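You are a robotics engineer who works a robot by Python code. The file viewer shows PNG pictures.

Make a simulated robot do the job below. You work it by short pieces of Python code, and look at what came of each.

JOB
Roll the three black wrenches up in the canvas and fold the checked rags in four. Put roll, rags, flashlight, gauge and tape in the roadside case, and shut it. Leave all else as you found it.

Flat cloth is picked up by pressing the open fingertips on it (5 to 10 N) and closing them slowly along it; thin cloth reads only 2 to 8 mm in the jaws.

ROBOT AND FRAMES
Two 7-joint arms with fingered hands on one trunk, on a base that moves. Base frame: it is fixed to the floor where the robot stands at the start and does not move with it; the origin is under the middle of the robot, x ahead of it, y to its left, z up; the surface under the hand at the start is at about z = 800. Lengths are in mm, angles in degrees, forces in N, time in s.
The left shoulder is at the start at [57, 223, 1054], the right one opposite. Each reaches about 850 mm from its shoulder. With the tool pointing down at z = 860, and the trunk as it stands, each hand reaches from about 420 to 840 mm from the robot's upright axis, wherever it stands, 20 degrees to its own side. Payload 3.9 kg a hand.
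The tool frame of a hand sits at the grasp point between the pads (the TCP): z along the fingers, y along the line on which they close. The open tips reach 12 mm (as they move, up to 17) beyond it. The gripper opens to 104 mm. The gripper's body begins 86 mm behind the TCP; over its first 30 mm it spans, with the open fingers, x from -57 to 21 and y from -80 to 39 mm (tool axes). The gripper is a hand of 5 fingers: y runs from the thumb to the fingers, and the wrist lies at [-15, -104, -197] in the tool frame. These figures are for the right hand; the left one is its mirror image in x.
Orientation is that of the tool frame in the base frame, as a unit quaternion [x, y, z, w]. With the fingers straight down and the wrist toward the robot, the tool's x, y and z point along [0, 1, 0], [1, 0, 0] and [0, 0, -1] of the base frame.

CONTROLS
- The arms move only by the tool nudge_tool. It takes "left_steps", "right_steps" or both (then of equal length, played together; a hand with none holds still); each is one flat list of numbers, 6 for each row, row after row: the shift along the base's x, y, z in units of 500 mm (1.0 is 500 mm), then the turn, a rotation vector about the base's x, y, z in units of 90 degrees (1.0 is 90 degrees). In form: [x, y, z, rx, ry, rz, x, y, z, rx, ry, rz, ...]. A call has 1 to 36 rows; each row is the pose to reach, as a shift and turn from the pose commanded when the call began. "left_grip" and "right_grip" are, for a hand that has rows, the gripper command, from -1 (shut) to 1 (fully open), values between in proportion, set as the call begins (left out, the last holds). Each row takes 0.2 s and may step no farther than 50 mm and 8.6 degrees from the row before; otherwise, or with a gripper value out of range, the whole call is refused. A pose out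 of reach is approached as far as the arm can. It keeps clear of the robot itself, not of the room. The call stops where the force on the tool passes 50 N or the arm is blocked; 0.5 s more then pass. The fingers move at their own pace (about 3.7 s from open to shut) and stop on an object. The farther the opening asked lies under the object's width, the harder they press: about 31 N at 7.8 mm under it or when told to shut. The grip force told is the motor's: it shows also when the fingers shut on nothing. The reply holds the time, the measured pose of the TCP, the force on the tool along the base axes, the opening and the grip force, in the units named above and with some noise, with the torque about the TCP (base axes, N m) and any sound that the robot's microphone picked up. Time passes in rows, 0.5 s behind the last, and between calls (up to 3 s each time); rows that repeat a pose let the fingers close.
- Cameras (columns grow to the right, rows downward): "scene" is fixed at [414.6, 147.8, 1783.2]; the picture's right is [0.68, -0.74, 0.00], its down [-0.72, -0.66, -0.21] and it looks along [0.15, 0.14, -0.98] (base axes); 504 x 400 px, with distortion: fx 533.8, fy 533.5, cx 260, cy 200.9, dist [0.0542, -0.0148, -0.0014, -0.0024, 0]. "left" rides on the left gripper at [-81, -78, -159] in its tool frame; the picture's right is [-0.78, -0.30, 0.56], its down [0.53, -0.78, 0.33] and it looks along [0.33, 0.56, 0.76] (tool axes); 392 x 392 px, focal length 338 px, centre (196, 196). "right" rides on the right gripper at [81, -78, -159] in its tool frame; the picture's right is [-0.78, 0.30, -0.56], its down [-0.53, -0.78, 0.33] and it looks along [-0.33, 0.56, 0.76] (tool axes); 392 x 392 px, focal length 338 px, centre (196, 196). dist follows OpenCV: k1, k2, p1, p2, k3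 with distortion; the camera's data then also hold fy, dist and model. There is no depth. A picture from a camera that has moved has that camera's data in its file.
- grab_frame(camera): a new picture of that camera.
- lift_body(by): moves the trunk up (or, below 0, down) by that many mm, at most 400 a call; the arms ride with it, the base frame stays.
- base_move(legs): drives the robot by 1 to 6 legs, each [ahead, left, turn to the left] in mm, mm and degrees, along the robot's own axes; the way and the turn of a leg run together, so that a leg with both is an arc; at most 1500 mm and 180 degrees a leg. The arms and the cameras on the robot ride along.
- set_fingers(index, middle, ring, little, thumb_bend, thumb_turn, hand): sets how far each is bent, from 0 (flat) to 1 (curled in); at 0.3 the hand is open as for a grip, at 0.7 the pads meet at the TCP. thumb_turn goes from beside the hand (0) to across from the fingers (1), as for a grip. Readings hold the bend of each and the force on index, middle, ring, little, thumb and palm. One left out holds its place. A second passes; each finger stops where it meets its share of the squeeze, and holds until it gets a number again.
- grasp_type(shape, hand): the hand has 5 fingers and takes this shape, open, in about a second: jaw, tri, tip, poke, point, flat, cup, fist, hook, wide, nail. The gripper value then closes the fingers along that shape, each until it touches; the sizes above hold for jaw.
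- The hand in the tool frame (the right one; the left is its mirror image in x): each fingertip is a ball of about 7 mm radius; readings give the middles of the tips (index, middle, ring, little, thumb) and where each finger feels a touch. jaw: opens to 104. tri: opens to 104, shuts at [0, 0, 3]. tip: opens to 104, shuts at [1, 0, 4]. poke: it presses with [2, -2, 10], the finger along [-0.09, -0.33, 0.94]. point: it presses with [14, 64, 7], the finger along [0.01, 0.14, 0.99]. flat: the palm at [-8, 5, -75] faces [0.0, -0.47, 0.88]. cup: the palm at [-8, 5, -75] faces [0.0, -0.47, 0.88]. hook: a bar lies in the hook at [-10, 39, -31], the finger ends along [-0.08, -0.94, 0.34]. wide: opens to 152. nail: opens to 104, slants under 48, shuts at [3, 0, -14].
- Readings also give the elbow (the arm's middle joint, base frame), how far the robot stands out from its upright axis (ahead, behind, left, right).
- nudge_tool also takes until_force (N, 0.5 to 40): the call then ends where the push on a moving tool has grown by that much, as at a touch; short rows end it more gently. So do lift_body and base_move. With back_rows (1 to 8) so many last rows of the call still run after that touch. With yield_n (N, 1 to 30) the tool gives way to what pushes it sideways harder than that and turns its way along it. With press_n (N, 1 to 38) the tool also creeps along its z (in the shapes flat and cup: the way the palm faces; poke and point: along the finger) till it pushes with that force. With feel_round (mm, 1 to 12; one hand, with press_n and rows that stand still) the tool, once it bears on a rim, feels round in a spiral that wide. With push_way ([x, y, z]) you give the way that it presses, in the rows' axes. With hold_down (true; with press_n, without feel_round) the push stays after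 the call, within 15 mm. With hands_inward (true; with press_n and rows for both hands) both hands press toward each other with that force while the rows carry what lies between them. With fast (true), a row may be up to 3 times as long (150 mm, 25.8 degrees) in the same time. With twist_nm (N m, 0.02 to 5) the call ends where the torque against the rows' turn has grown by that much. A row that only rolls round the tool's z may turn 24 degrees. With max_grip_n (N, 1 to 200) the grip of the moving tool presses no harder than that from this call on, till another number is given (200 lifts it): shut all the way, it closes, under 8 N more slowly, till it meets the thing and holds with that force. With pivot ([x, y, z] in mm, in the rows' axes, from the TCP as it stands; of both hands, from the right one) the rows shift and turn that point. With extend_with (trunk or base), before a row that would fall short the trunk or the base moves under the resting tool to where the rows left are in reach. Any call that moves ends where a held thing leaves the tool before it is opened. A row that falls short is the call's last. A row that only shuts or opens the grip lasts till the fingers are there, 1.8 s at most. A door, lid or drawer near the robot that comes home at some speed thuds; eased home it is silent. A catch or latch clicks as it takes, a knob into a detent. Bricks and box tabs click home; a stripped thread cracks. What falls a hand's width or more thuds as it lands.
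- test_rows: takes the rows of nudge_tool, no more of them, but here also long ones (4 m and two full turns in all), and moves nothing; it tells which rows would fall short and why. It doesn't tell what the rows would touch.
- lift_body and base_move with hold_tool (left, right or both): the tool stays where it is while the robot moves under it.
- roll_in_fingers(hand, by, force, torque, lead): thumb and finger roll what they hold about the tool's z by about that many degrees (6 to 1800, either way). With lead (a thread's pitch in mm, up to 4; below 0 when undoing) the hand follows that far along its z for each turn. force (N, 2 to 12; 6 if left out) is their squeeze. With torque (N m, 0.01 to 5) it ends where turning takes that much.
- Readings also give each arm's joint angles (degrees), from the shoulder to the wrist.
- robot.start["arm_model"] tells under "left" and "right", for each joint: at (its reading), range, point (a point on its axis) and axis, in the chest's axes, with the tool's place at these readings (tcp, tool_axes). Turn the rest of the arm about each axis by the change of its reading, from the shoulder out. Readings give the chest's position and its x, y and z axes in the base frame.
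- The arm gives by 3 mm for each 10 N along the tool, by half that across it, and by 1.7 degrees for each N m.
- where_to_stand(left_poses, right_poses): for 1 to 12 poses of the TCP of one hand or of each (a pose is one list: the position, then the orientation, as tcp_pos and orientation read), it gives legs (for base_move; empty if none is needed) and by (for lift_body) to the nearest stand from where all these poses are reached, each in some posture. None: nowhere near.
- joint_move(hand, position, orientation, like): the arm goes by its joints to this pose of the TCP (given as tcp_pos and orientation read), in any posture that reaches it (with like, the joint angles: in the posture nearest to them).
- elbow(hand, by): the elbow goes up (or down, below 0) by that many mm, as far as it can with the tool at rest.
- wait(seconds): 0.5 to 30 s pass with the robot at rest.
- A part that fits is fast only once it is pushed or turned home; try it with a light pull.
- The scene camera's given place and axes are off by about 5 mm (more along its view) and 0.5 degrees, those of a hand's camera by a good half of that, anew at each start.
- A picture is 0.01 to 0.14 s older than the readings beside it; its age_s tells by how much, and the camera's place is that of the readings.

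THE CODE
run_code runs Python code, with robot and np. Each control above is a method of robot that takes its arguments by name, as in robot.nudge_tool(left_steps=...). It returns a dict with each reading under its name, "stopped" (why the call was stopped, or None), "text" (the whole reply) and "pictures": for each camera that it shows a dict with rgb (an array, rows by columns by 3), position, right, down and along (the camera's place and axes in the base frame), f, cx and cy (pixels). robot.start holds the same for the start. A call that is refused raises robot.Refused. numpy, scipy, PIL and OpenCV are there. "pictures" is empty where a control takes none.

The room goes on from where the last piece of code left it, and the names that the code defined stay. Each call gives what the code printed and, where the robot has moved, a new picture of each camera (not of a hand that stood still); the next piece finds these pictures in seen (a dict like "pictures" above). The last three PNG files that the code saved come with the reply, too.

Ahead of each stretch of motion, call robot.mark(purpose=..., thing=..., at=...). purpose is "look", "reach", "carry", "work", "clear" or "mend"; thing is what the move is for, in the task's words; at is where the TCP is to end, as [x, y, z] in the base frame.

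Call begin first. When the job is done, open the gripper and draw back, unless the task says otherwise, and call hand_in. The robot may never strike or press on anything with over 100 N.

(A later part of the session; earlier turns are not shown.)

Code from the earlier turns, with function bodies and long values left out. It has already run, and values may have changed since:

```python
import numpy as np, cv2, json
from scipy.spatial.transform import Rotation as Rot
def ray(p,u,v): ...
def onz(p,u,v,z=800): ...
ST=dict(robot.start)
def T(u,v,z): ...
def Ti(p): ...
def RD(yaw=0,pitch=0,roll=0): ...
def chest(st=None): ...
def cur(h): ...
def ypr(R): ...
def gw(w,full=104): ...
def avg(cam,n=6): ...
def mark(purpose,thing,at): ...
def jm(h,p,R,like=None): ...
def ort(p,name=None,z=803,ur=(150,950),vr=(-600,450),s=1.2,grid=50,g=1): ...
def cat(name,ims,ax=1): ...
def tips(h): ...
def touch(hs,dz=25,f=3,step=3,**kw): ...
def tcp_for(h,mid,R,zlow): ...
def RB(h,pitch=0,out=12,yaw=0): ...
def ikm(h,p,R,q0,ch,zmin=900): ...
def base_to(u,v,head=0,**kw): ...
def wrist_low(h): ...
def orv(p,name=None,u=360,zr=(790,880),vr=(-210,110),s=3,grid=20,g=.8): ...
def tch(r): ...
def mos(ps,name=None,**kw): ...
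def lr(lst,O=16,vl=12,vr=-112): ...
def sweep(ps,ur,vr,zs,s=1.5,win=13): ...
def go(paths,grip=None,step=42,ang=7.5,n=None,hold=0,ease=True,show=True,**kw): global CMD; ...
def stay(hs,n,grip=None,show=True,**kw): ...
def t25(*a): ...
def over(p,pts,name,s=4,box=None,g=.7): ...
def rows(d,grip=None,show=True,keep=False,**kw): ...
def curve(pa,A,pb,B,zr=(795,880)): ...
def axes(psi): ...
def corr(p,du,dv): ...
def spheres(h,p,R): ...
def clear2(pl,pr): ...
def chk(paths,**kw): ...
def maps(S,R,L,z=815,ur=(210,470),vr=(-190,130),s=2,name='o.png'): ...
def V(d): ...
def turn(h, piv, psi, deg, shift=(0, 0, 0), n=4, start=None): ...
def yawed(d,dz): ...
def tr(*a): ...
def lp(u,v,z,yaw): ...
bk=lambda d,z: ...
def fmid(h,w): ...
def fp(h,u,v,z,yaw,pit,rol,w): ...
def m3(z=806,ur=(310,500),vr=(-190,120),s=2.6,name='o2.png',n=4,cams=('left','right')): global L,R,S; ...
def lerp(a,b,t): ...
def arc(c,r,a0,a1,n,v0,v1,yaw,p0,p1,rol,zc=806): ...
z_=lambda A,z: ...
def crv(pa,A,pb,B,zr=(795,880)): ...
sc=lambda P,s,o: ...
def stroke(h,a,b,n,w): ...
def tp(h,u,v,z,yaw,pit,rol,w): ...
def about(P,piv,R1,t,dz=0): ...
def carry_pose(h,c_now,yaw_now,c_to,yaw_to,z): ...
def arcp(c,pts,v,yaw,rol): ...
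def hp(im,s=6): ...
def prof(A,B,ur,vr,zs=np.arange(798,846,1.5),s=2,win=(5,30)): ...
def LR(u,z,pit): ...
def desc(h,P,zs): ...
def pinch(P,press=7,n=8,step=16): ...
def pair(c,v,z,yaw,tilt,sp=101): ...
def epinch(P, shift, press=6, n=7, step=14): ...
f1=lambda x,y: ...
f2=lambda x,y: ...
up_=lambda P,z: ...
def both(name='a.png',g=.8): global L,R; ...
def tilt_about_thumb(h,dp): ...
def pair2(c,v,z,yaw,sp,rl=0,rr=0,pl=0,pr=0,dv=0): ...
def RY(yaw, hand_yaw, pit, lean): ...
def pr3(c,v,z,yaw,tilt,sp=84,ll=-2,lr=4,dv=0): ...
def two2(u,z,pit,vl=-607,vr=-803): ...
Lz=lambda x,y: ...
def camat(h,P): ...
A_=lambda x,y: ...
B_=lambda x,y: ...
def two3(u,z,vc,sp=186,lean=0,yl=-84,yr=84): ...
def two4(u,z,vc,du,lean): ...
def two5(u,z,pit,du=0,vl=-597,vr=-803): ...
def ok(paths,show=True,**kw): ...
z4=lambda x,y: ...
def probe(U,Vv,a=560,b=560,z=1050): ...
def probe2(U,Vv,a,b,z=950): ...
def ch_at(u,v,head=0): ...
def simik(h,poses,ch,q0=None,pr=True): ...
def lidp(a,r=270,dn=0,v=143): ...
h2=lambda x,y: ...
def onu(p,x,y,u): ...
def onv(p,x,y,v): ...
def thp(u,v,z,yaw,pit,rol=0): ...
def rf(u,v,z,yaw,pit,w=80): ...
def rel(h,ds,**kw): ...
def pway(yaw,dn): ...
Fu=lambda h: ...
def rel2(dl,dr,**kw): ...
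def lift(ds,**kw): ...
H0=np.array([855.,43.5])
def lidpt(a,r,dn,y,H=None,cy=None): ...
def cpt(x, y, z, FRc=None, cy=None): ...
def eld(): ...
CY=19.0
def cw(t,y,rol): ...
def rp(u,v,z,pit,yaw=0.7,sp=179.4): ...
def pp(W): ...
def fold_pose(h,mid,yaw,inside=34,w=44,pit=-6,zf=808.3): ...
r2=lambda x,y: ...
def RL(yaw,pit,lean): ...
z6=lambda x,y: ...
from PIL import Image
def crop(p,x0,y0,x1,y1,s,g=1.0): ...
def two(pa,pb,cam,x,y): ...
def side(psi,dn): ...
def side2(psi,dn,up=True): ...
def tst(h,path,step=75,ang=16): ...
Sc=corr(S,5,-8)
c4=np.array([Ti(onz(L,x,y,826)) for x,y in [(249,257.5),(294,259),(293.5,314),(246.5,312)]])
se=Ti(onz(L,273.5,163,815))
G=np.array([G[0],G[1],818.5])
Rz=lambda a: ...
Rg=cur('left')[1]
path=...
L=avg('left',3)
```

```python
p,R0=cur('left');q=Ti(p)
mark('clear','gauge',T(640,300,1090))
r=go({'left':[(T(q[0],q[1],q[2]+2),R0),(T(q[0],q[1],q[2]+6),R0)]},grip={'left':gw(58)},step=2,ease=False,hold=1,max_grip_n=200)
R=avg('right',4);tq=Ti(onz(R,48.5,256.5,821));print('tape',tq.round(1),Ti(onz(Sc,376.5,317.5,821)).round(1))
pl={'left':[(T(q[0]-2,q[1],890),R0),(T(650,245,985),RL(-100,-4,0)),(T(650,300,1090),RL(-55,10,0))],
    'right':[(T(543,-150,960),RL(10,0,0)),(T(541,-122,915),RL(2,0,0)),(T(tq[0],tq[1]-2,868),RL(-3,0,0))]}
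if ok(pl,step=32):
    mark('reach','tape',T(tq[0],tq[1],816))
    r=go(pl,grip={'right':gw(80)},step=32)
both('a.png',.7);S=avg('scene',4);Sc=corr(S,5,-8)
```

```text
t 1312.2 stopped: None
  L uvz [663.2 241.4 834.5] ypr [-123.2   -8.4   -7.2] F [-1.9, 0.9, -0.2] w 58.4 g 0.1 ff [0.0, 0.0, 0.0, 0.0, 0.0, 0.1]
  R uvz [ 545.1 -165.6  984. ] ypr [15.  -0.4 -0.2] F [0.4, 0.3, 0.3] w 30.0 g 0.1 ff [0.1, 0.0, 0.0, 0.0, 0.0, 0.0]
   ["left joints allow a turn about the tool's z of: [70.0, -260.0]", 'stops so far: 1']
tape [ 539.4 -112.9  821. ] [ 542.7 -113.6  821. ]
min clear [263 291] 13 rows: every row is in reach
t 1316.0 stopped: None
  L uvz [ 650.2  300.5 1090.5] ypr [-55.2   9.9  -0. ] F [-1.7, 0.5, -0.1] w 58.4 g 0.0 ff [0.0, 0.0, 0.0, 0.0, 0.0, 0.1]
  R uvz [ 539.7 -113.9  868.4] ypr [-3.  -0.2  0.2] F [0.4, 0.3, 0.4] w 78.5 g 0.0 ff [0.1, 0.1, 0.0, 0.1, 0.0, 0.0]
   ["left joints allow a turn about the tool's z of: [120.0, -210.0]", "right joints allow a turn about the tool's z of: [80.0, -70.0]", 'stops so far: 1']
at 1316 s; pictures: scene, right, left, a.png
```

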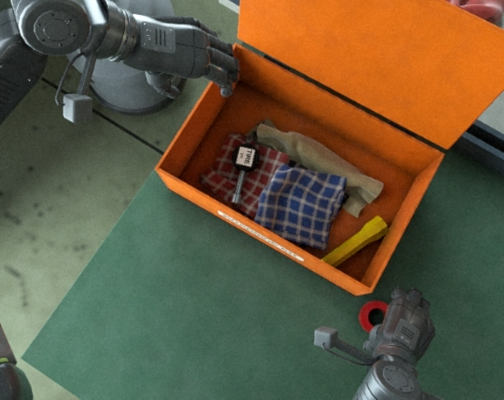

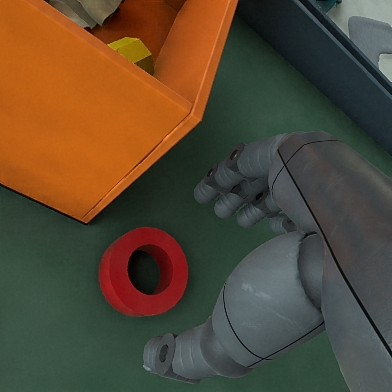

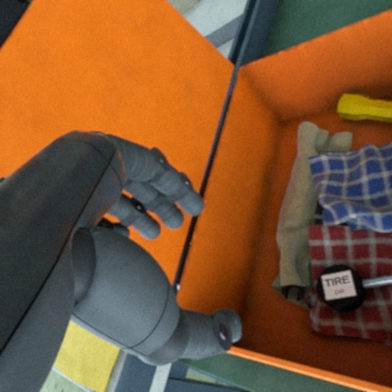

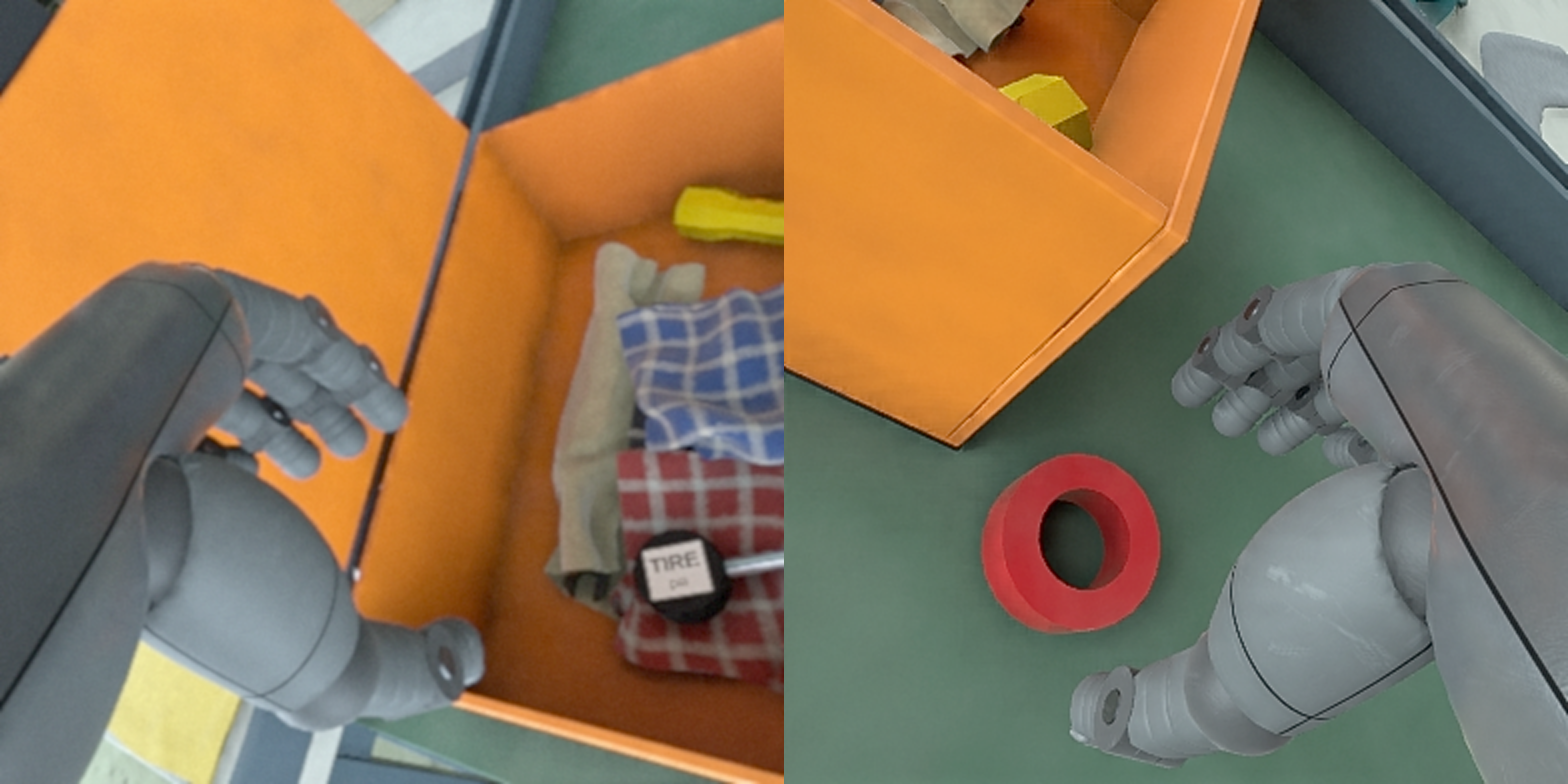

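```python
pts=np.array([Ti(onz(R,*r2(x,y),821)) for x,y in [(1080,454),(1160,540),(1090,630),(1006,545),(1135,478),(1140,605),(1030,605),(1025,480)]])
A=np.c_[2*pts[:,:2],np.ones(len(pts))];s_=np.linalg.lstsq(A,(pts[:,:2]**2).sum(1),rcond=None)[0];tc=s_[:2];print(tc.round(1),np.sqrt(s_[2]+tc@tc))
print('case corner',Ti(onz(R,*r2(958,447),800)).round())
path=[(T(tc[0],tc[1]+1,816.5),RL(-3,0,0))]
if ok({'right':path},step=14):
    r=go({'right':path},step=14,hold=1)
    r=stay('right',5,-1,max_grip_n=11)
    print(np.array(ST['right_fingertips']),ST['right_touch'])
R=avg('right',3);Image.fromarray(crop(R,0,0,392,392,2,.7)).save('a.png')
```

```text
[ 542.  -112.8] 29.150806034082905
case corner [558. -64. 800.]
min clear [338 401] 5 rows: every row is in reach
t 1317.4 stopped: None
  L uvz [ 650.2  300.2 1090.2] ypr [-55.2   9.9  -0. ] F [-2.1, 0.5, 0.3] w 58.4 g 0.0 ff [0.0, 0.0, 0.0, 0.0, 0.0, 0.1]
  R uvz [ 541.2 -111.4  816.1] ypr [-2.9  0.1 -0.1] F [0.3, 0.4, 0.4] w 78.5 g 0.1 ff [0.0, 0.1, 0.1, 0.0, 0.0, 0.0]
   ["right joints allow a turn about the tool's z of: [80.0, -70.0]", 'stops so far: 1']
t 1320.0 stopped: None
  L uvz [ 650.2  300.3 1090.1] ypr [-55.2   9.9  -0. ] F [-2.0, 0.4, 0.4] w 58.4 g 0.0 ff [0.0, 0.1, 0.0, 0.1, 0.0, 0.0]
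  R uvz [ 541.8 -111.8  816.4] ypr [-3.   0.1 -0.1] F [0.6, 0.5, 1.0] w 47.0 g 11.5 ff [6.6, 4.8, 0.0, 0.0, 10.3, 0.0]
   ["right joints allow a turn about the tool's z of: [80.0, -70.0]", 'stops so far: 1']
[[  5.8  30.3   3.8]
 [-10.7  30.    4.8]
 [-27.6  24.9   1.1]
 [-41.2  27.2 -11.6]
 [  0.5 -33.7   3. ]] [[4.6, 26.0, 3.6], [-8.9, 25.1, 3.0], None, None, [0.6, -28.6, 2.5]]
at 1320 s; pictures: scene, right, a.png
```

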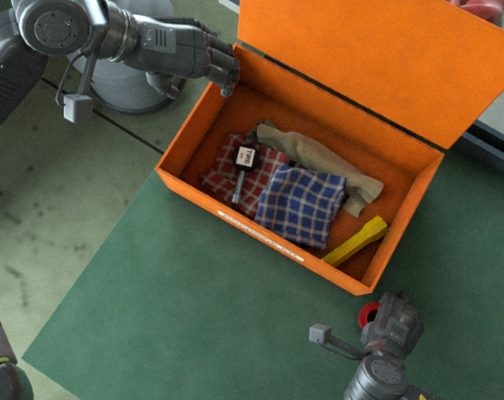

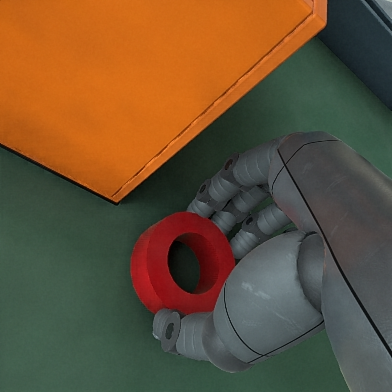

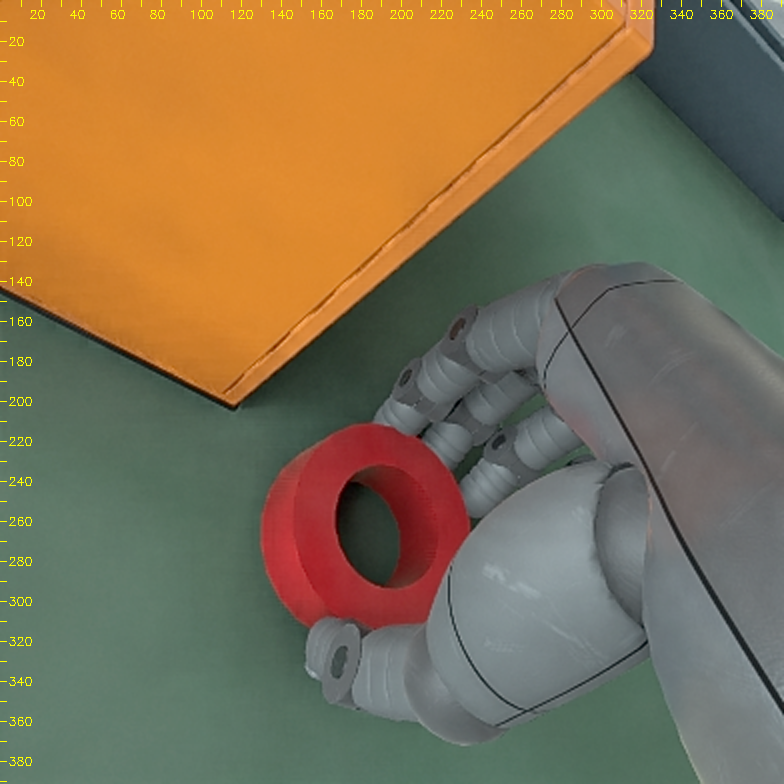

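```python
path=[(T(543,-114,900),RL(-3,0,0)),(T(552,-100,975),RL(8,0,0)),(T(610,20,990),RL(42,0,0)),(T(643,90,945),RL(65,0,0)),(T(643,92,868),RL(68,0,0))]
print([(Ti(c).round().tolist(),rr) for s_ in spheres('right',T(643,92,838),path[-1][1]) for c,rr in s_])
if ok({'right':path},step=34):
    mark('carry','tape',T(643,92,840))
    r=go({'right':path},step=34)
    r=rel('right',[[0,0,-4*i] for i in range(1,11)],until_force=1.8)
    print(np.array(ST['right_fingertips']),ST['right_touch'],Fu('right'))
both('a.png',.7)
```

```text
[([539.0, 50.0, 997.0], 26), ([565.0, 33.0, 1005.0], 14), ([618.0, -10.0, 1035.0], 48), ([636.0, 30.0, 983.0], 40), ([653.0, 72.0, 941.0], 42), ([635.0, 47.0, 913.0], 32), ([671.0, 115.0, 908.0], 32), ([665.0, 121.0, 868.0], 25), ([635.0, 58.0, 868.0], 20)]
min clear [216 145] 16 rows: every row is in reach
t 1323.7 stopped: None
  L uvz [ 649.9  300.3 1090.6] ypr [-55.2   9.9  -0. ] F [-2.0, 0.5, 0.5] w 58.4 g 0.1 ff [0.0, 0.1, 0.1, 0.0, 0.1, 0.1]
  R uvz [642.5  92.  867.2] ypr [68.  -0.   0.1] F [0.2, 0.3, -0.2] w 46.8 g 10.9 ff [6.3, 4.7, 0.0, 0.1, 10.3, 0.0]
   ["right joints allow a turn about the tool's z of: [130.0, -60.0]", 'stops so far: 1']
t 1325.8 stopped: stopped in row 8 (right hand): the force on the tool changed by as much as was asked; the commanded pose now lies on the row's line, as far along as the tool got
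  L uvz [ 650.1  300.3 1090.2] ypr [-55.2   9.9  -0. ] F [-1.9, 0.3, 0.3] w 58.4 g 0.0 ff [0.1, 0.1, 0.1, 0.0, 0.0, 0.0]
  R uvz [643.3  92.5 842.4] ypr [68.  -0.   0.1] F [0.3, 0.3, 1.0] w 46.8 g 10.3 ff [6.4, 4.7, 0.0, 0.1, 10.4, 0.0]
   ["right joints allow a turn about the tool's z of: [120.0, -60.0]", 'stops so far: 1', "stopped in row 8 (right hand): the force on the tool changed by as much as was asked; the commanded pose now lies on the row's line, as far along as the tool got"]
[[  5.8  30.3   3.8]
 [-10.7  30.    4.8]
 [-27.   23.8   1.3]
 [-41.2  27.2 -11.6]
 [  0.5 -33.7   3. ]] [[4.3, 26.0, 4.5], [-9.2, 25.1, 4.4], None, None, [1.3, -29.0, 3.3]] [0.3 0.2 1. ]
at 1326 s; pictures: scene, right, a.png
```

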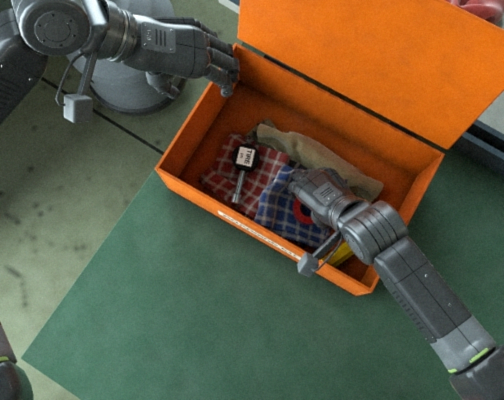

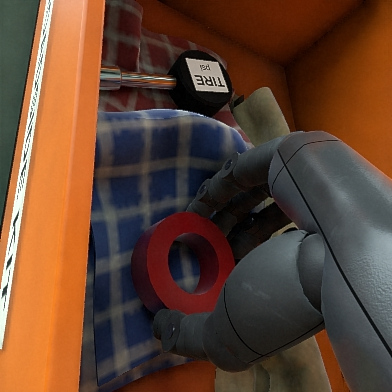

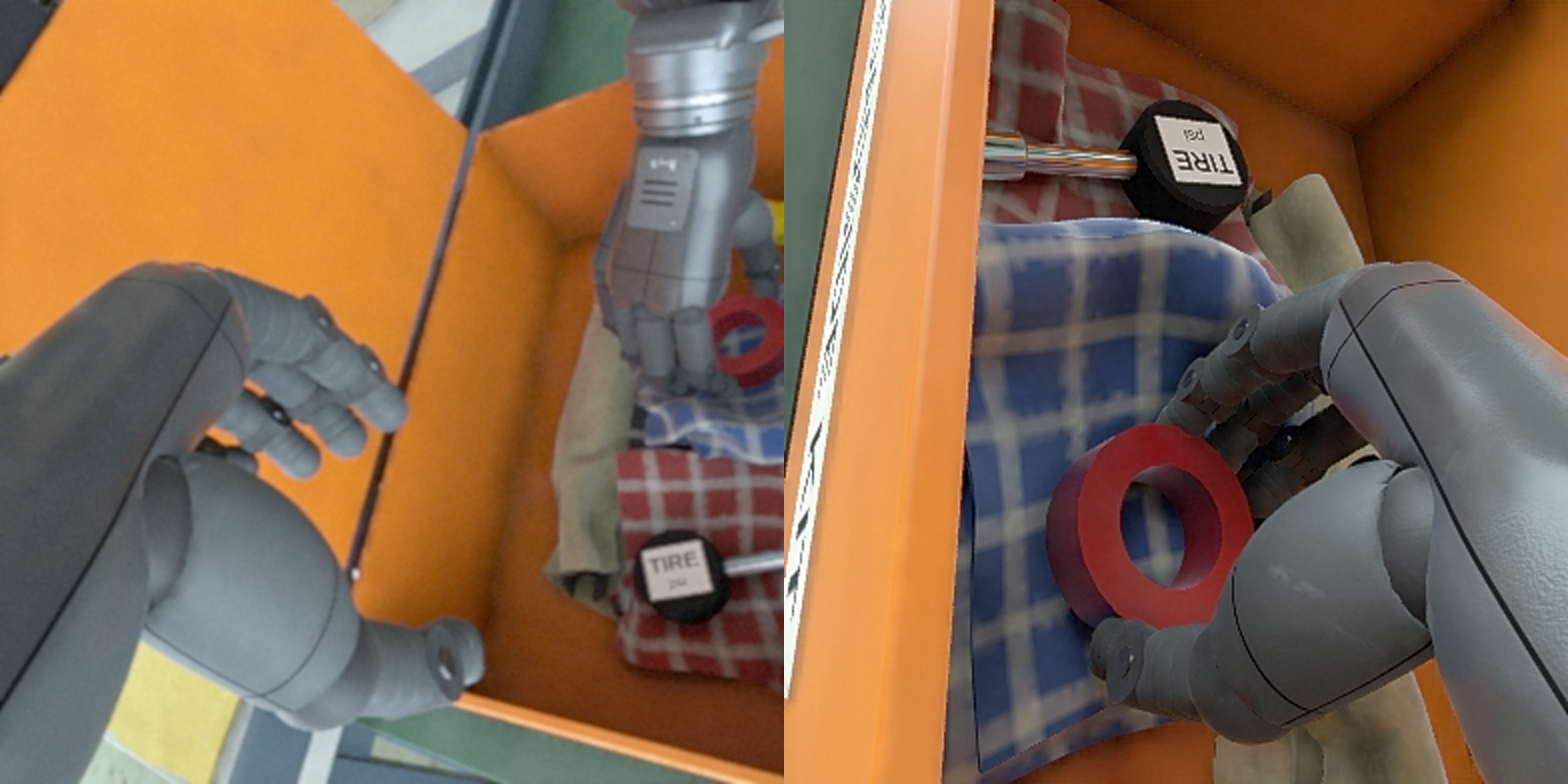

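```python
p,R0=cur('right');q=Ti(p)
mark('clear','tape',T(560,-200,990))
r=go({'right':[(T(q[0],q[1],q[2]+2),R0),(T(q[0],q[1],q[2]+6),R0)]},grip={'right':gw(64)},step=2,ease=False,hold=1,max_grip_n=200)
pl={'right':[(T(q[0],q[1],900),R0),(T(630,60,985),RL(58,0,0)),(T(590,-80,1005),RL(38,0,0)),(T(560,-200,990),RL(22,0,0))]}
if ok(pl,step=36): r=go(pl,step=36)
both('a.png',.7);S=avg('scene',8);Sc=corr(S,5,-8)
ort(Sc,'o.png',z=825,ur=(530,830),vr=(-90,360),s=3,g=.7);
Image.fromarray(S['rgb']).resize((1260,1000),Image.BICUBIC).save('s.png')
```

```text
t 1327.2 stopped: None
  L uvz [ 650.   300.4 1090.2] ypr [-55.2   9.9  -0. ] F [-2.1, 0.3, 0.5] w 58.4 g 0.0 ff [0.1, 0.1, 0.0, 0.1, 0.0, 0.0]
  R uvz [642.9  91.9 848.8] ypr [68.  -0.   0.1] F [0.4, 0.2, 0.4] w 63.0 g 0.0 ff [0.1, 0.1, 0.0, 0.0, 0.0, 0.0]
   ["right joints allow a turn about the tool's z of: [130.0, -60.0]", 'stops so far: 1']
min clear [221 151] 13 rows: every row is in reach
t 1330.2 stopped: None
  L uvz [ 649.5  299.6 1090.6] ypr [-55.2   9.9  -0. ] F [-1.9, 0.4, 0.5] w 58.4 g 0.0 ff [0.0, 0.0, 0.0, 0.0, 0.0, 0.1]
  R uvz [ 559.4 -200.7  990. ] ypr [22.1  0.4  0.2] F [0.6, 0.0, 0.4] w 63.2 g 0.0 ff [0.0, 0.1, 0.0, 0.0, 0.0, 0.1]
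   ["right joints allow a turn about the tool's z of: [120.0, -210.0]", 'stops so far: 1']
at 1330 s; pictures: scene, right, a.png, o.png, s.png
```

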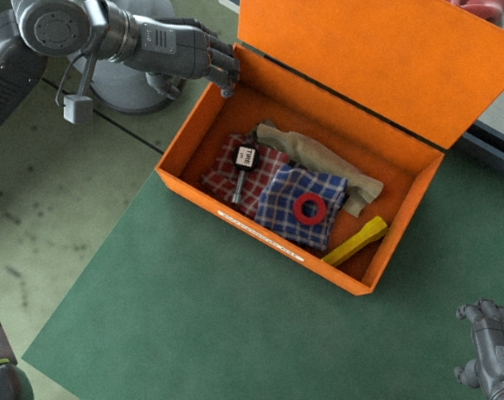

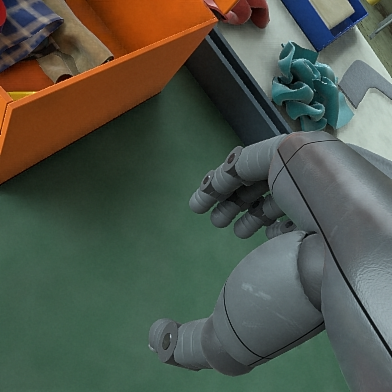

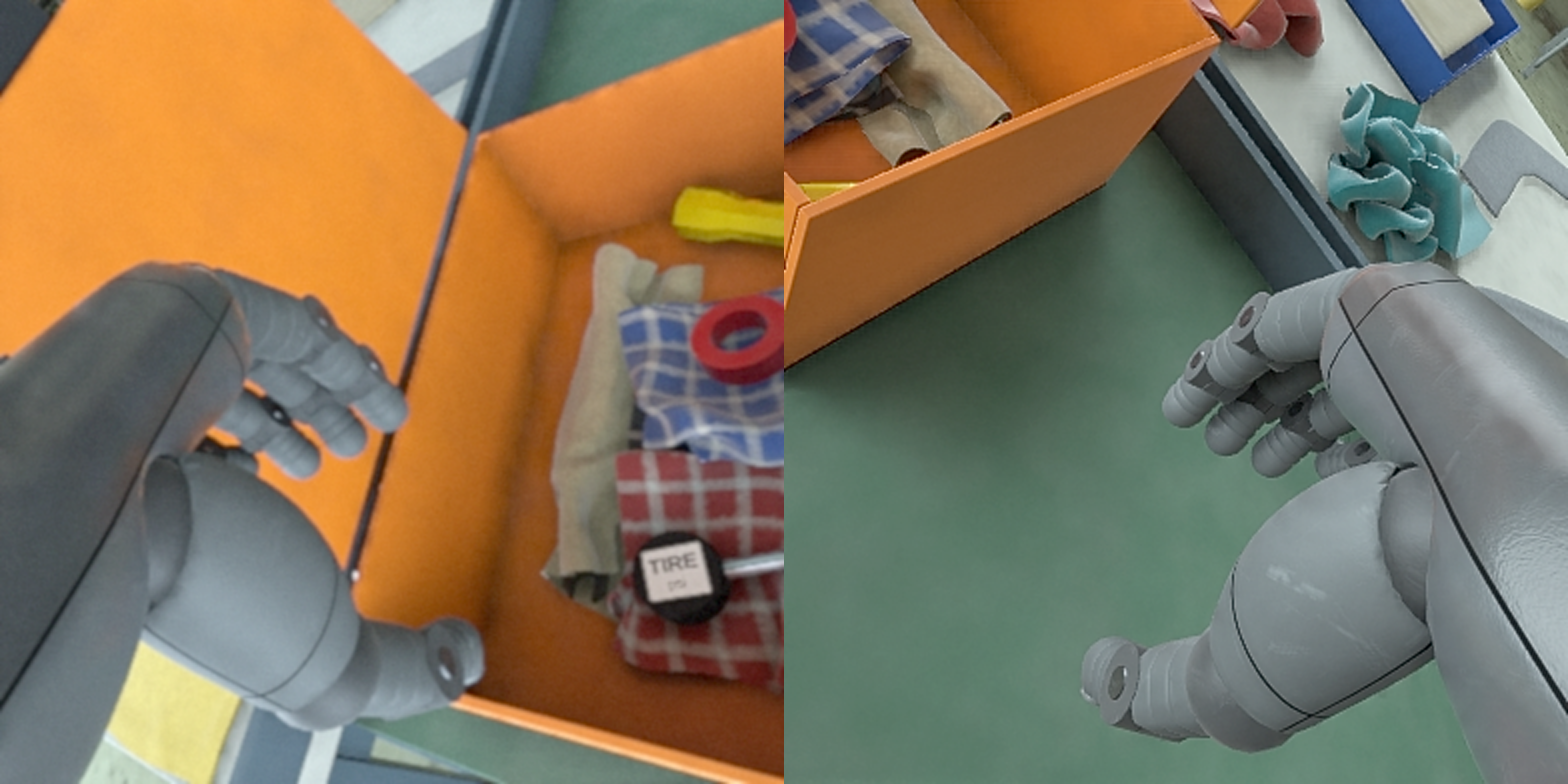

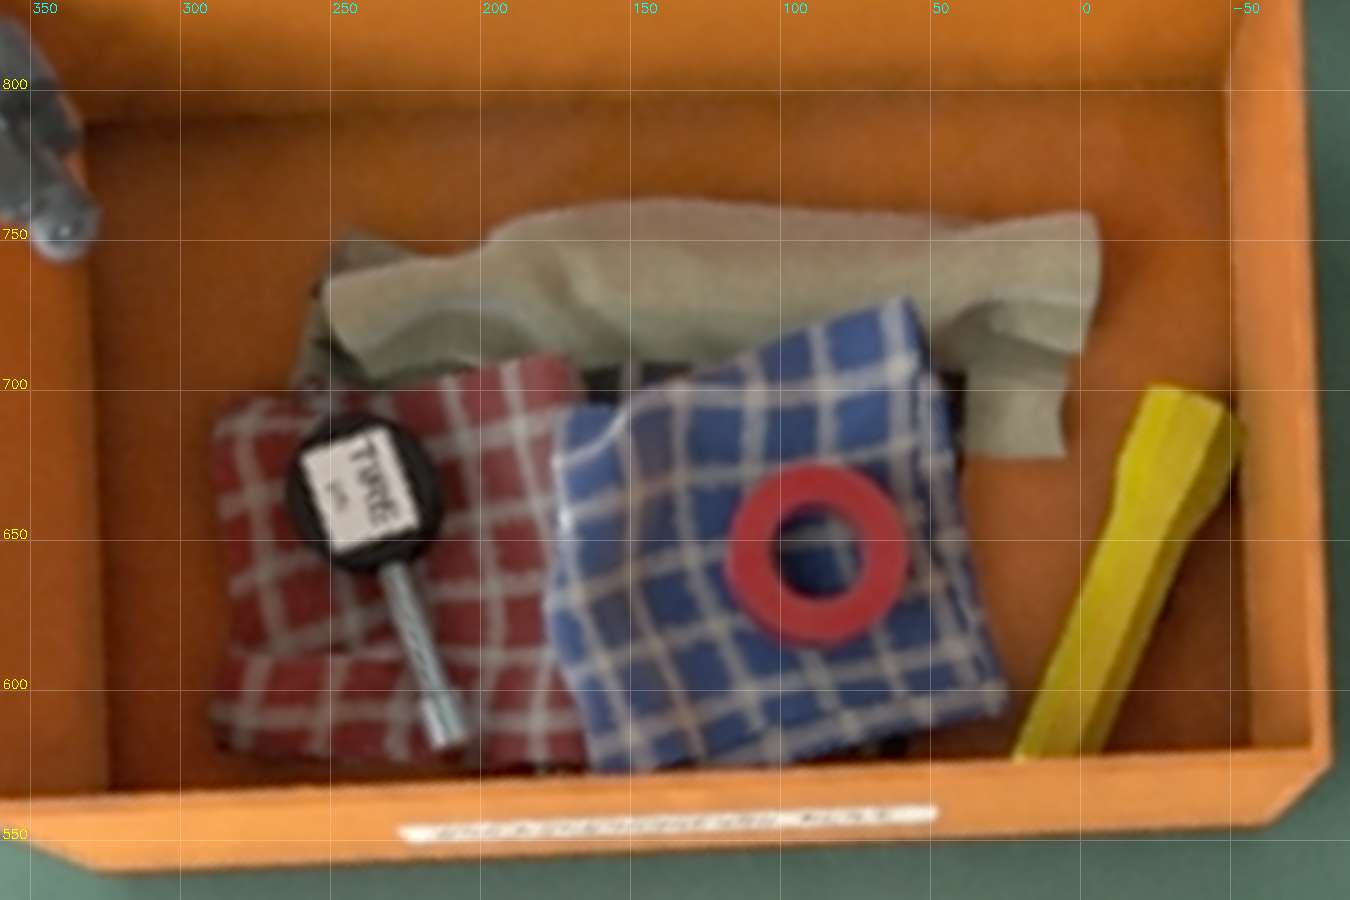

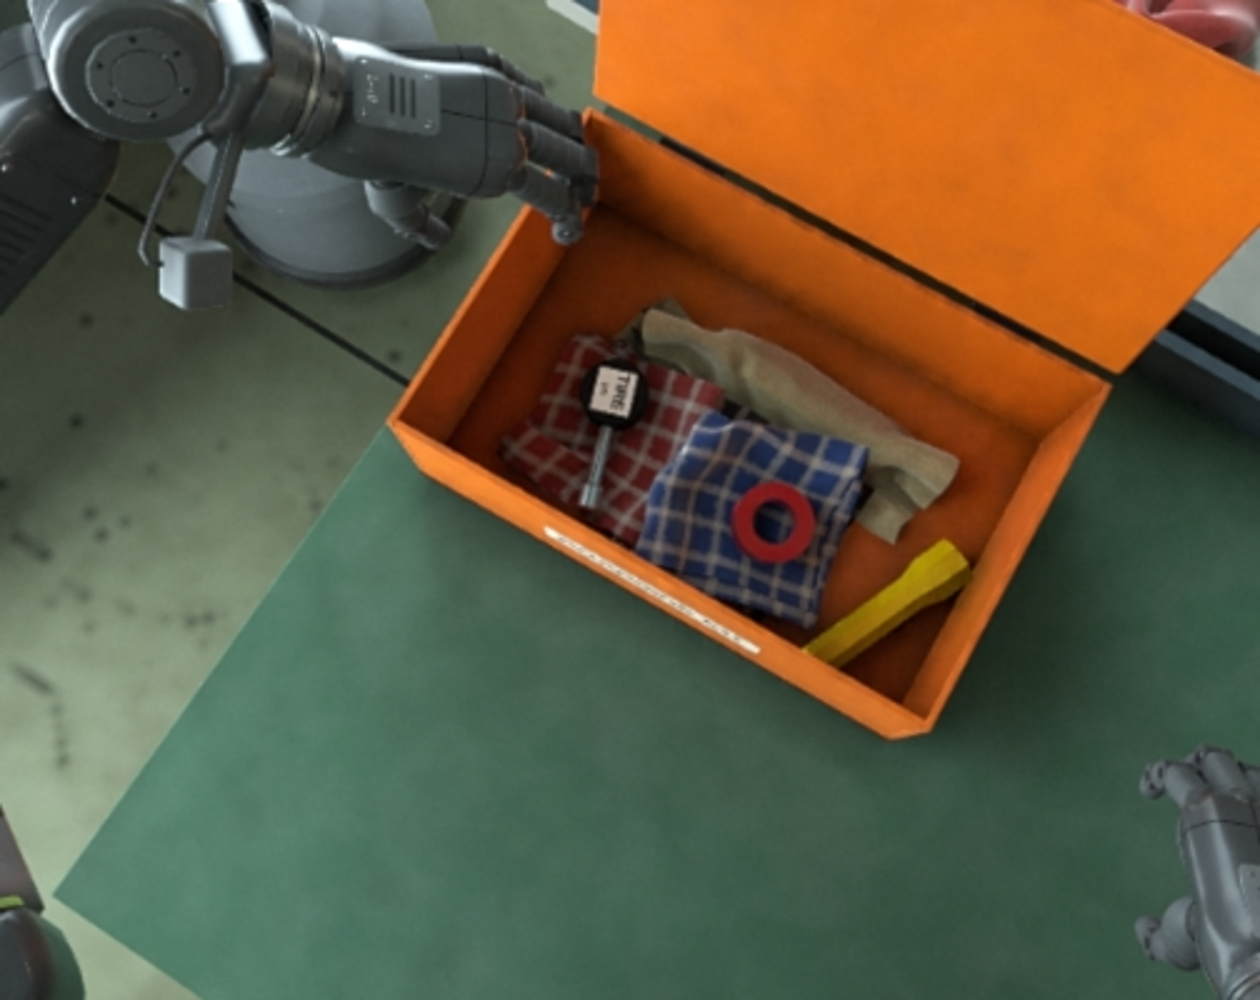

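```python
print(H0,CY)
for n_,px in dict(nl=(155.3,169),nr=(372,293),fr=(445,154),fl=(234.8,42.5)).items(): print(n_,Ti(onz(Sc,*px,940)).round(1))
print('L fr',Ti(onz(L,*h2(478,136),940)).round(1),'L fl',Ti(onz(L,*h2(345,600),940)).round(1),'R fr',Ti(onz(R,*r2(1219,41),940)).round(1),'R nr',Ti(onz(R,*r2(808,214),940)).round(1))
print('lid right low corner',tr((L,*h2(468,132)),(Sc,446.5,149.5),(R,*r2(1232,26))))
# lid's right edge and front edge as seen by the left camera
for px in [(330,0),(0,92),(65,0)]:
    o,rr=ray(L,*h2(*px));o=Ti(o);rr=Ti(rr);print(px,o.round(),(rr/np.linalg.norm(rr)).round(3))
```

```text
[855.   43.5] 19.0
nl [542.9 330.4 940. ]
nr [558.5 -67.5 940. ]
fr [817.2 -56.2 940. ]
fl [800.3 342.3 940. ]
L fr [816.2 -51.3 940. ] L fl [805.3 310.1 940. ] R fr [817.8 -51.7 940. ] R nr [558.  -61.2 940. ]
lid right low corner (array([821.5, -51.7, 948.2]), [1.6, 1.7, 1.5])
(330, 0) [ 522.  339. 1234.] [ 0.6 -0.7 -0.3]
(0, 92) [ 522.  339. 1234.] [ 0.9 -0.5 -0.1]
(65, 0) [ 522.  339. 1234.] [ 0.8 -0.6 -0.1]
at 1330 s; pictures: none, as the robot has not moved
```

```python
H0=np.array([817.,-52.]);CY=2.3
eu=np.array([np.cos(np.radians(CY)),np.sin(np.radians(CY))]);ev=np.array([-eu[1],eu[0]])
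def cs_(q): return np.array([(q[:2]-H0)@eu,(q[:2]-H0)@ev,q[2]-940])
def rayc(cam,px):
    o,rr=ray(cam,*px);a=cs_(Ti(o));return a,cs_(Ti(o+rr))-a
E=[]
for px in [(330,0),(400,68),(468,132)]:
    o,d=rayc(L,h2(*px));q=o+d*(0-o[1])/d[1];E.append(q);print('edge',q.round(1))
d=E[0]-E[2];A0=np.degrees(np.arctan2(d[2],-d[0]));print('angle',A0)
nrm=np.array([np.sin(np.radians(A0)),0,np.cos(np.radians(A0))]);rad=np.array([-nrm[2],0,nrm[0]])
print('inner face offset',E[2]@nrm,'r0',E[2]@rad)
for px in [(0,92),(65,0)]:
    o,d=rayc(L,h2(*px));q=o+d*((E[2]-o)@nrm)/(d@nrm);print('tab root',q.round(),'r',(q@rad).round(1))
for px in [(597,0),(1260,75),(1130,0)]:
    o,d=rayc(Sc,(px[0]/2.5,px[1]/2.5));q=o+d*((E[2]-o)@nrm)/(d@nrm);print('S',q.round(),'r',(q@rad).round(1))
print(np.array(ST['left_fingertips']))
```

```text
edge [ 30.4  -0.  142.5]
edge [19.  -0.  77.7]
edge [4.9 0.  6.2]
angle 100.61576095142287
inner face offset 3.6710185914037825 r0 6.979948901621625
tab root [ 53. 202. 262.] r 267.2
tab root [ 53. 136. 261.] r 266.2
S [ 21. 395.  95.] r 96.9
S [ 53.  45. 264.] r 268.9
S [ 54. 115. 269.] r 274.5
[[ -6.2  35.5   4.1]
 [ 11.   36.9   4. ]
 [ 26.6  36.7   0.4]
 [ 42.   38.4 -11.7]
 [  0.4 -36.4   3.7]]
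at 1330 s; pictures: none, as the robot has not moved
```

```python
HH=np.array([822.,-52.]);ZH=941.
def lp(a,r,n,y):
    a=np.radians(a);x=-r*np.cos(a)+n*np.sin(a);p=HH+eu*x+ev*y
    return np.array([p[0],p[1],ZH+r*np.sin(a)+n*np.cos(a)])
def lpose(a,r,n,y,pit,yaw,ball=(-6.,30.,4.)):
    R_=RD(yaw+CY,pit,0);return (T(*lp(a,r,n,y))-R_.apply(ball),R_)
AS=[100.6,90,75,60,45,30,18,10];PS=[15,17,20,25,30,33,35,35];YS=[0,0,-3,-12,-24,-34,-37,-37];RS=[274,273,271,267,262,255,250,247]
arc=[lpose(a,r_,14,182,p_,y_) for a,r_,p_,y_ in zip(AS,RS,PS,YS)]
hov=lpose(100.6,325,26,182,15,0)
pre=[(T(690,250,1190),RL(-35,14,0)),(T(770,175,1275),RL(-12,15,0)),hov]
simik('left',pre+arc+[lpose(0,246,14,182,35,-37)],chest())
print(tst('left',pre+arc+[lpose(0,246,14,182,35,-37)],step=60)[:2])
if ok({'left':pre},step=38):
    mark('reach','lid of the roadside case',arc[0][0])
    r=go({'left':pre},grip={'left':gw(46)},step=38)
print(np.array(ST['left_fingertips']),tips('left').round())
both('a.png',.8)
```

```text
[ 690.  250. 1190.] q [ 90.  56. -51.  91.  89. -76.  -1.] err 0.0 0.0 elbow [ 366.  467. 1174.] wrist [ 576.  348. 1356.] d 472
[ 770.  175. 1275.] q [107.  33. -61.  73.  67. -82.  24.] err 0.0 0.0 elbow [ 441.  369. 1248.] wrist [ 624.  221. 1439.] d 531
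[ 870.  138. 1252.] q [109.  13. -68.  40.  56. -73.  28.] err 0.0 0.0 elbow [ 475.  257. 1271.] wrist [ 717.  147. 1415.] d 606
[ 849.  137. 1204.] q [103.  21. -69.  59.  53. -75.  38.] err 0.0 0.0 elbow [ 473.  303. 1235.] wrist [ 696.  146. 1367.] d 568
[ 799.  135. 1209.] q [102.  28. -69.  77.  52. -81.  47.] err 0.0 0.0 elbow [ 459.  343. 1228.] wrist [ 641.  144. 1367.] d 517
[ 729.  134. 1200.] q [100.  38. -67.  99.  52. -86.  55.] err 0.0 0.0 elbow [ 435.  390. 1214.] wrist [ 563.  151. 1350.] d 439
[ 666.  136. 1170.] q [ 94.  49. -65. 119.  51. -79.  58.] err 0.0 0.0 elbow [ 395.  441. 1186.] wrist [ 493.  181. 1305.] d 354
[ 616.  139. 1125.] q [ 85.  63. -65. 133.  49. -62.  56.] err 0.0 0.0 elbow [ 331.  490. 1158.] wrist [ 446.  223. 1243.] d 289
[ 581.  141. 1068.] q [ 75.  75. -69. 139.  40. -41.  54.] err 0.0 0.0 elbow [ 271.  516. 1145.] wrist [ 423.  256. 1176.] d 261
[ 563.  141. 1018.] q [ 63.  78. -71. 140.  22. -31.  62.] err 0.0 0.0 elbow [ 247.  522. 1133.] wrist [ 408.  266. 1119.] d 253
[555. 140. 984.] q [ 55.  78. -71. 140.   9. -29.  68.] err 0.0 0.0 elbow [ 242.  522. 1122.] wrist [ 401.  266. 1085.] d 255
[550. 140. 941.] q [ 45.  76. -70. 137.  -6. -28.  76.] err 0.0 0.0 elbow [ 240.  519. 1102.] wrist [ 395.  266. 1043.] d 268
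(15, 'every row is in reach')
min clear [368 416] 11 rows: every row is in reach
t 1333.5 stopped: None
  L uvz [ 870.5  137.7 1251.2] ypr [ 2.3 15.   0.1] F [-2.3, 0.6, 0.6] w 46.0 g 0.1 ff [0.0, 0.0, 0.0, 0.0, 0.0, 0.0]
  R uvz [ 559.8 -201.4  989.6] ypr [22.2  0.3  0.2] F [0.4, 0.3, 0.4] w 63.2 g 0.1 ff [0.1, 0.0, 0.1, 0.0, 0.0, 0.1]
   ["left joints allow a turn about the tool's z of: [30.0, -30.0]", 'stops so far: 1']
[[ -5.8  29.5   3.5]
 [ 11.5  29.9   3.9]
 [ 28.   31.1  -0.7]
 [ 41.9  33.8 -11.8]
 [  0.3 -30.5   3.3]] [[ 900.  133. 1255.]
 [ 900.  150. 1255.]
 [ 899.  167. 1260.]
 [ 898.  181. 1271.]
 [ 842.  137. 1240.]]
at 1334 s; pictures: scene, left, a.png
```

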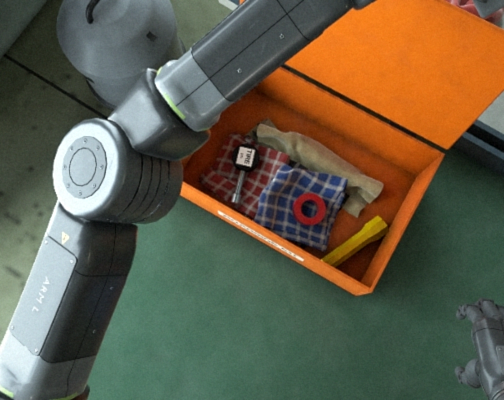

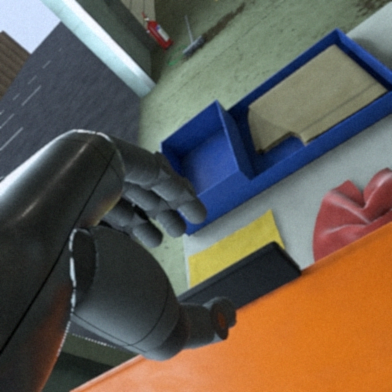

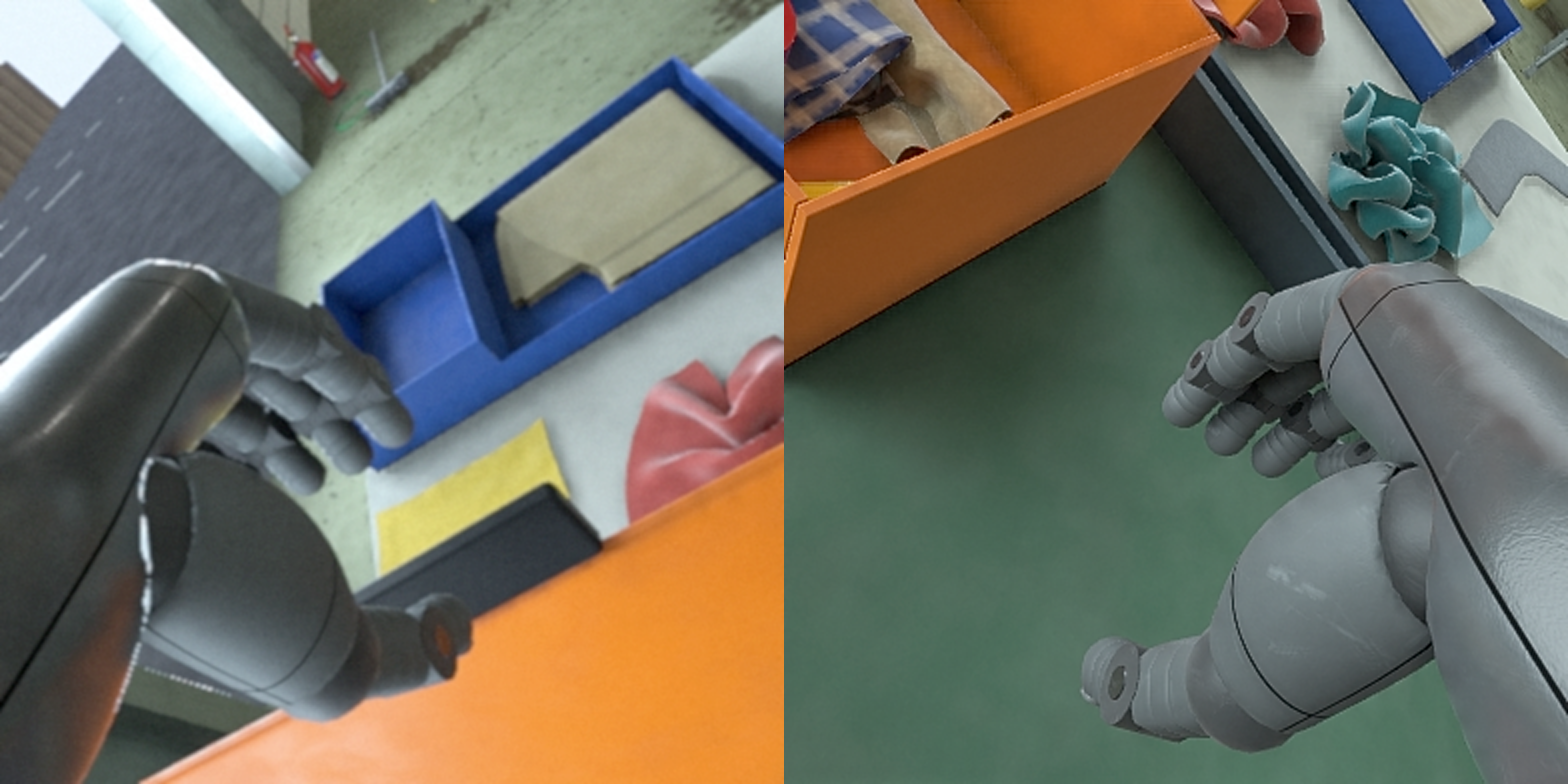

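```python
a_=np.radians(100.6);nrm=np.array([np.sin(a_),0,np.cos(a_)]);rad=np.array([-nrm[2],0,nrm[0]]);hh=np.array([5,0,1.])
good=True
for px in [(556,498),(600,550)]:
    o,d=rayc(L,h2(*px));o=o-hh;q=o+d*(-1-o@nrm)/(d@nrm);print('tab y',q[1].round(1),'r',(q@rad).round(1))
    good&=abs(q[1]-148)<15
if good:
    r=go({'left':[lpose(100.6,295,24,182,15,0),lpose(100.6,274,21,182,15,0)]},step=18)
    mark('work','lid of the roadside case',lpose(0,246,14,182,35,-37)[0])
    f=lambda a,X:np.interp(a,AS[::-1],X[::-1])
    part=[lpose(a,f(a,RS),14,182,f(a,PS),f(a,YS)) for a in np.arange(98,59,-3.8)]
    if ok({'left':part},step=20): r=go({'left':part},step=20)
    print(Fu('left'),ST['left_touch'])
both('a.png',.8)
```

```text
tab y 150.5 r 290.8
tab y 151.4 r 263.9
t 1334.5 stopped: None
  L uvz [ 855.5  138.2 1202.6] ypr [ 2.3 15.1  0. ] F [-2.2, 0.7, 0.6] w 46.0 g 0.0 ff [0.1, 0.0, 0.0, 0.0, 0.1, 0.0]
  R uvz [ 559.9 -201.3  989.6] ypr [22.2  0.3  0.2] F [0.4, 0.4, 0.4] w 63.2 g 0.0 ff [0.1, 0.0, 0.1, 0.1, 0.0, 0.0]
   ["left joints allow a turn about the tool's z of: [50.0, -50.0]", 'stops so far: 1']
min clear [225 323] 11 rows: every row is in reach
t 1337.2 stopped: None
  L uvz [ 665.3  135.8 1170.7] ypr [-9.6 24.9 -0.1] F [-1.9, 0.9, 1.3] w 45.8 g 0.0 ff [1.1, 0.0, 0.0, 0.0, 0.1, 0.1]
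  R uvz [ 560.  -201.   990.1] ypr [22.2  0.2 -0.1] F [0.4, 0.3, 0.5] w 63.2 g 0.0 ff [0.0, 0.1, 0.0, 0.0, 0.0, 0.0]
   ["left joints allow a turn about the tool's z of: [210.0, -120.0]", 'stops so far: 1']
[-1.7  1.2  1.3] [[-7.0, 24.2, 5.3], None, None, None, None]
at 1337 s; pictures: scene, left, a.png
```

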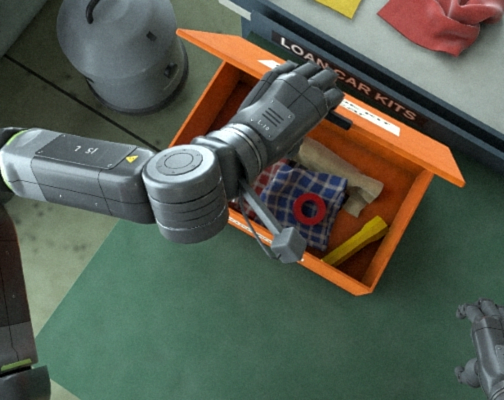

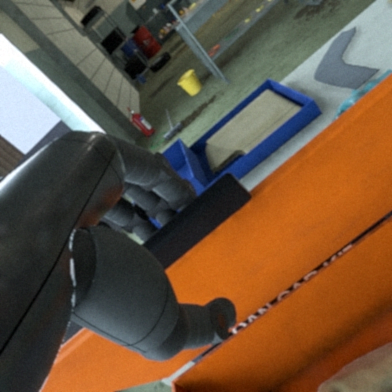

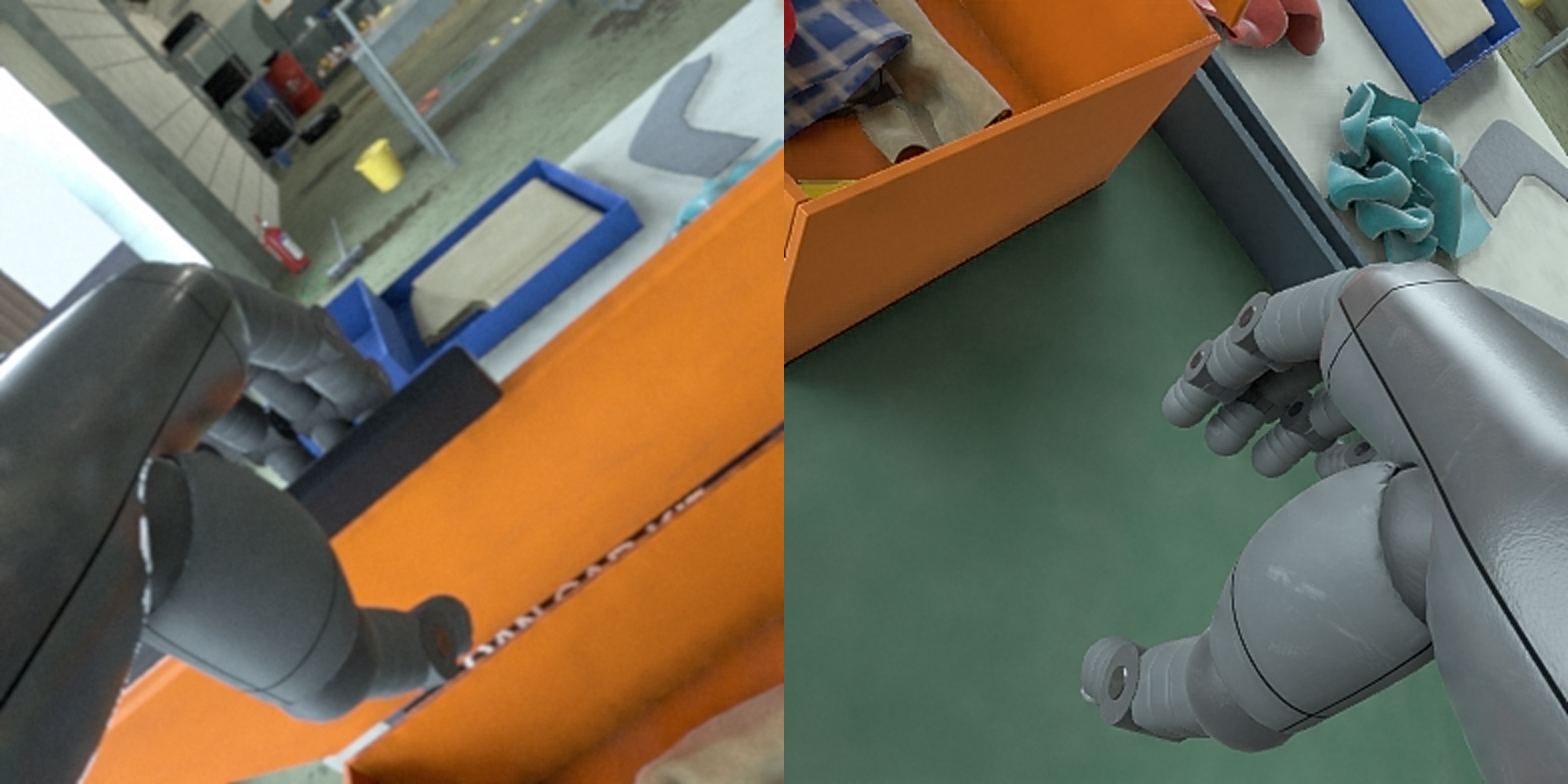

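```python
def thumb_l(P,a):
    q=cs_(Ti(P[0]+P[1].apply(ST['left_fingertips'][4])))-hh;a=np.radians(a);return (np.array([q@[-np.cos(a),0,np.sin(a)],q@[np.sin(a),0,np.cos(a)],q[1]])).round()
RS=[274,273,271,267,260,251,246,243]
part=[lpose(a,f(a,RS),14,182,f(a,PS),f(a,YS)) for a in np.arange(56,7,-4)]
for a,P in zip(np.arange(56,7,-4),part): print(a,thumb_l(P,a))
print(0,thumb_l(lpose(0,240,14,182,35,-37),0))
if ok({'left':part},step=18): r=go({'left':part},step=18)
print(Fu('left'),ST['left_touch'])
both('a.png',.8)
```

```text
56 [272. -43. 202.]
52 [272. -42. 205.]
48 [272. -40. 207.]
44 [271. -39. 209.]
40 [271. -37. 211.]
36 [270. -36. 213.]
32 [269. -34. 215.]
28 [269. -33. 216.]
24 [269. -32. 216.]
20 [270. -30. 217.]
16 [271. -29. 217.]
12 [272. -27. 217.]
8 [274. -25. 217.]
0 [276. -20. 217.]
min clear [223 290] 14 rows: every row is in reach
t 1341.1 stopped: None
  L uvz [557.3 141.  975.1] ypr [-34.7  35.    0.2] F [-4.4, 0.7, -0.9] w 46.6 g 0.1 ff [0.1, 0.0, 0.0, 0.1, 2.4, 0.0]
  R uvz [ 558.7 -200.3  990.8] ypr [22.2  0.3 -0.2] F [0.4, 0.4, 0.5] w 63.2 g 0.0 ff [0.1, 0.0, 0.0, 0.1, 0.1, 0.0]
   ["left joints allow a turn about the tool's z of: [10.0, -20.0]", 'stops so far: 1']
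[-4.2  1.5 -0.9] [None, None, None, None, [3.6, -34.2, -30.9]]
at 1341 s; pictures: scene, left, a.png
```

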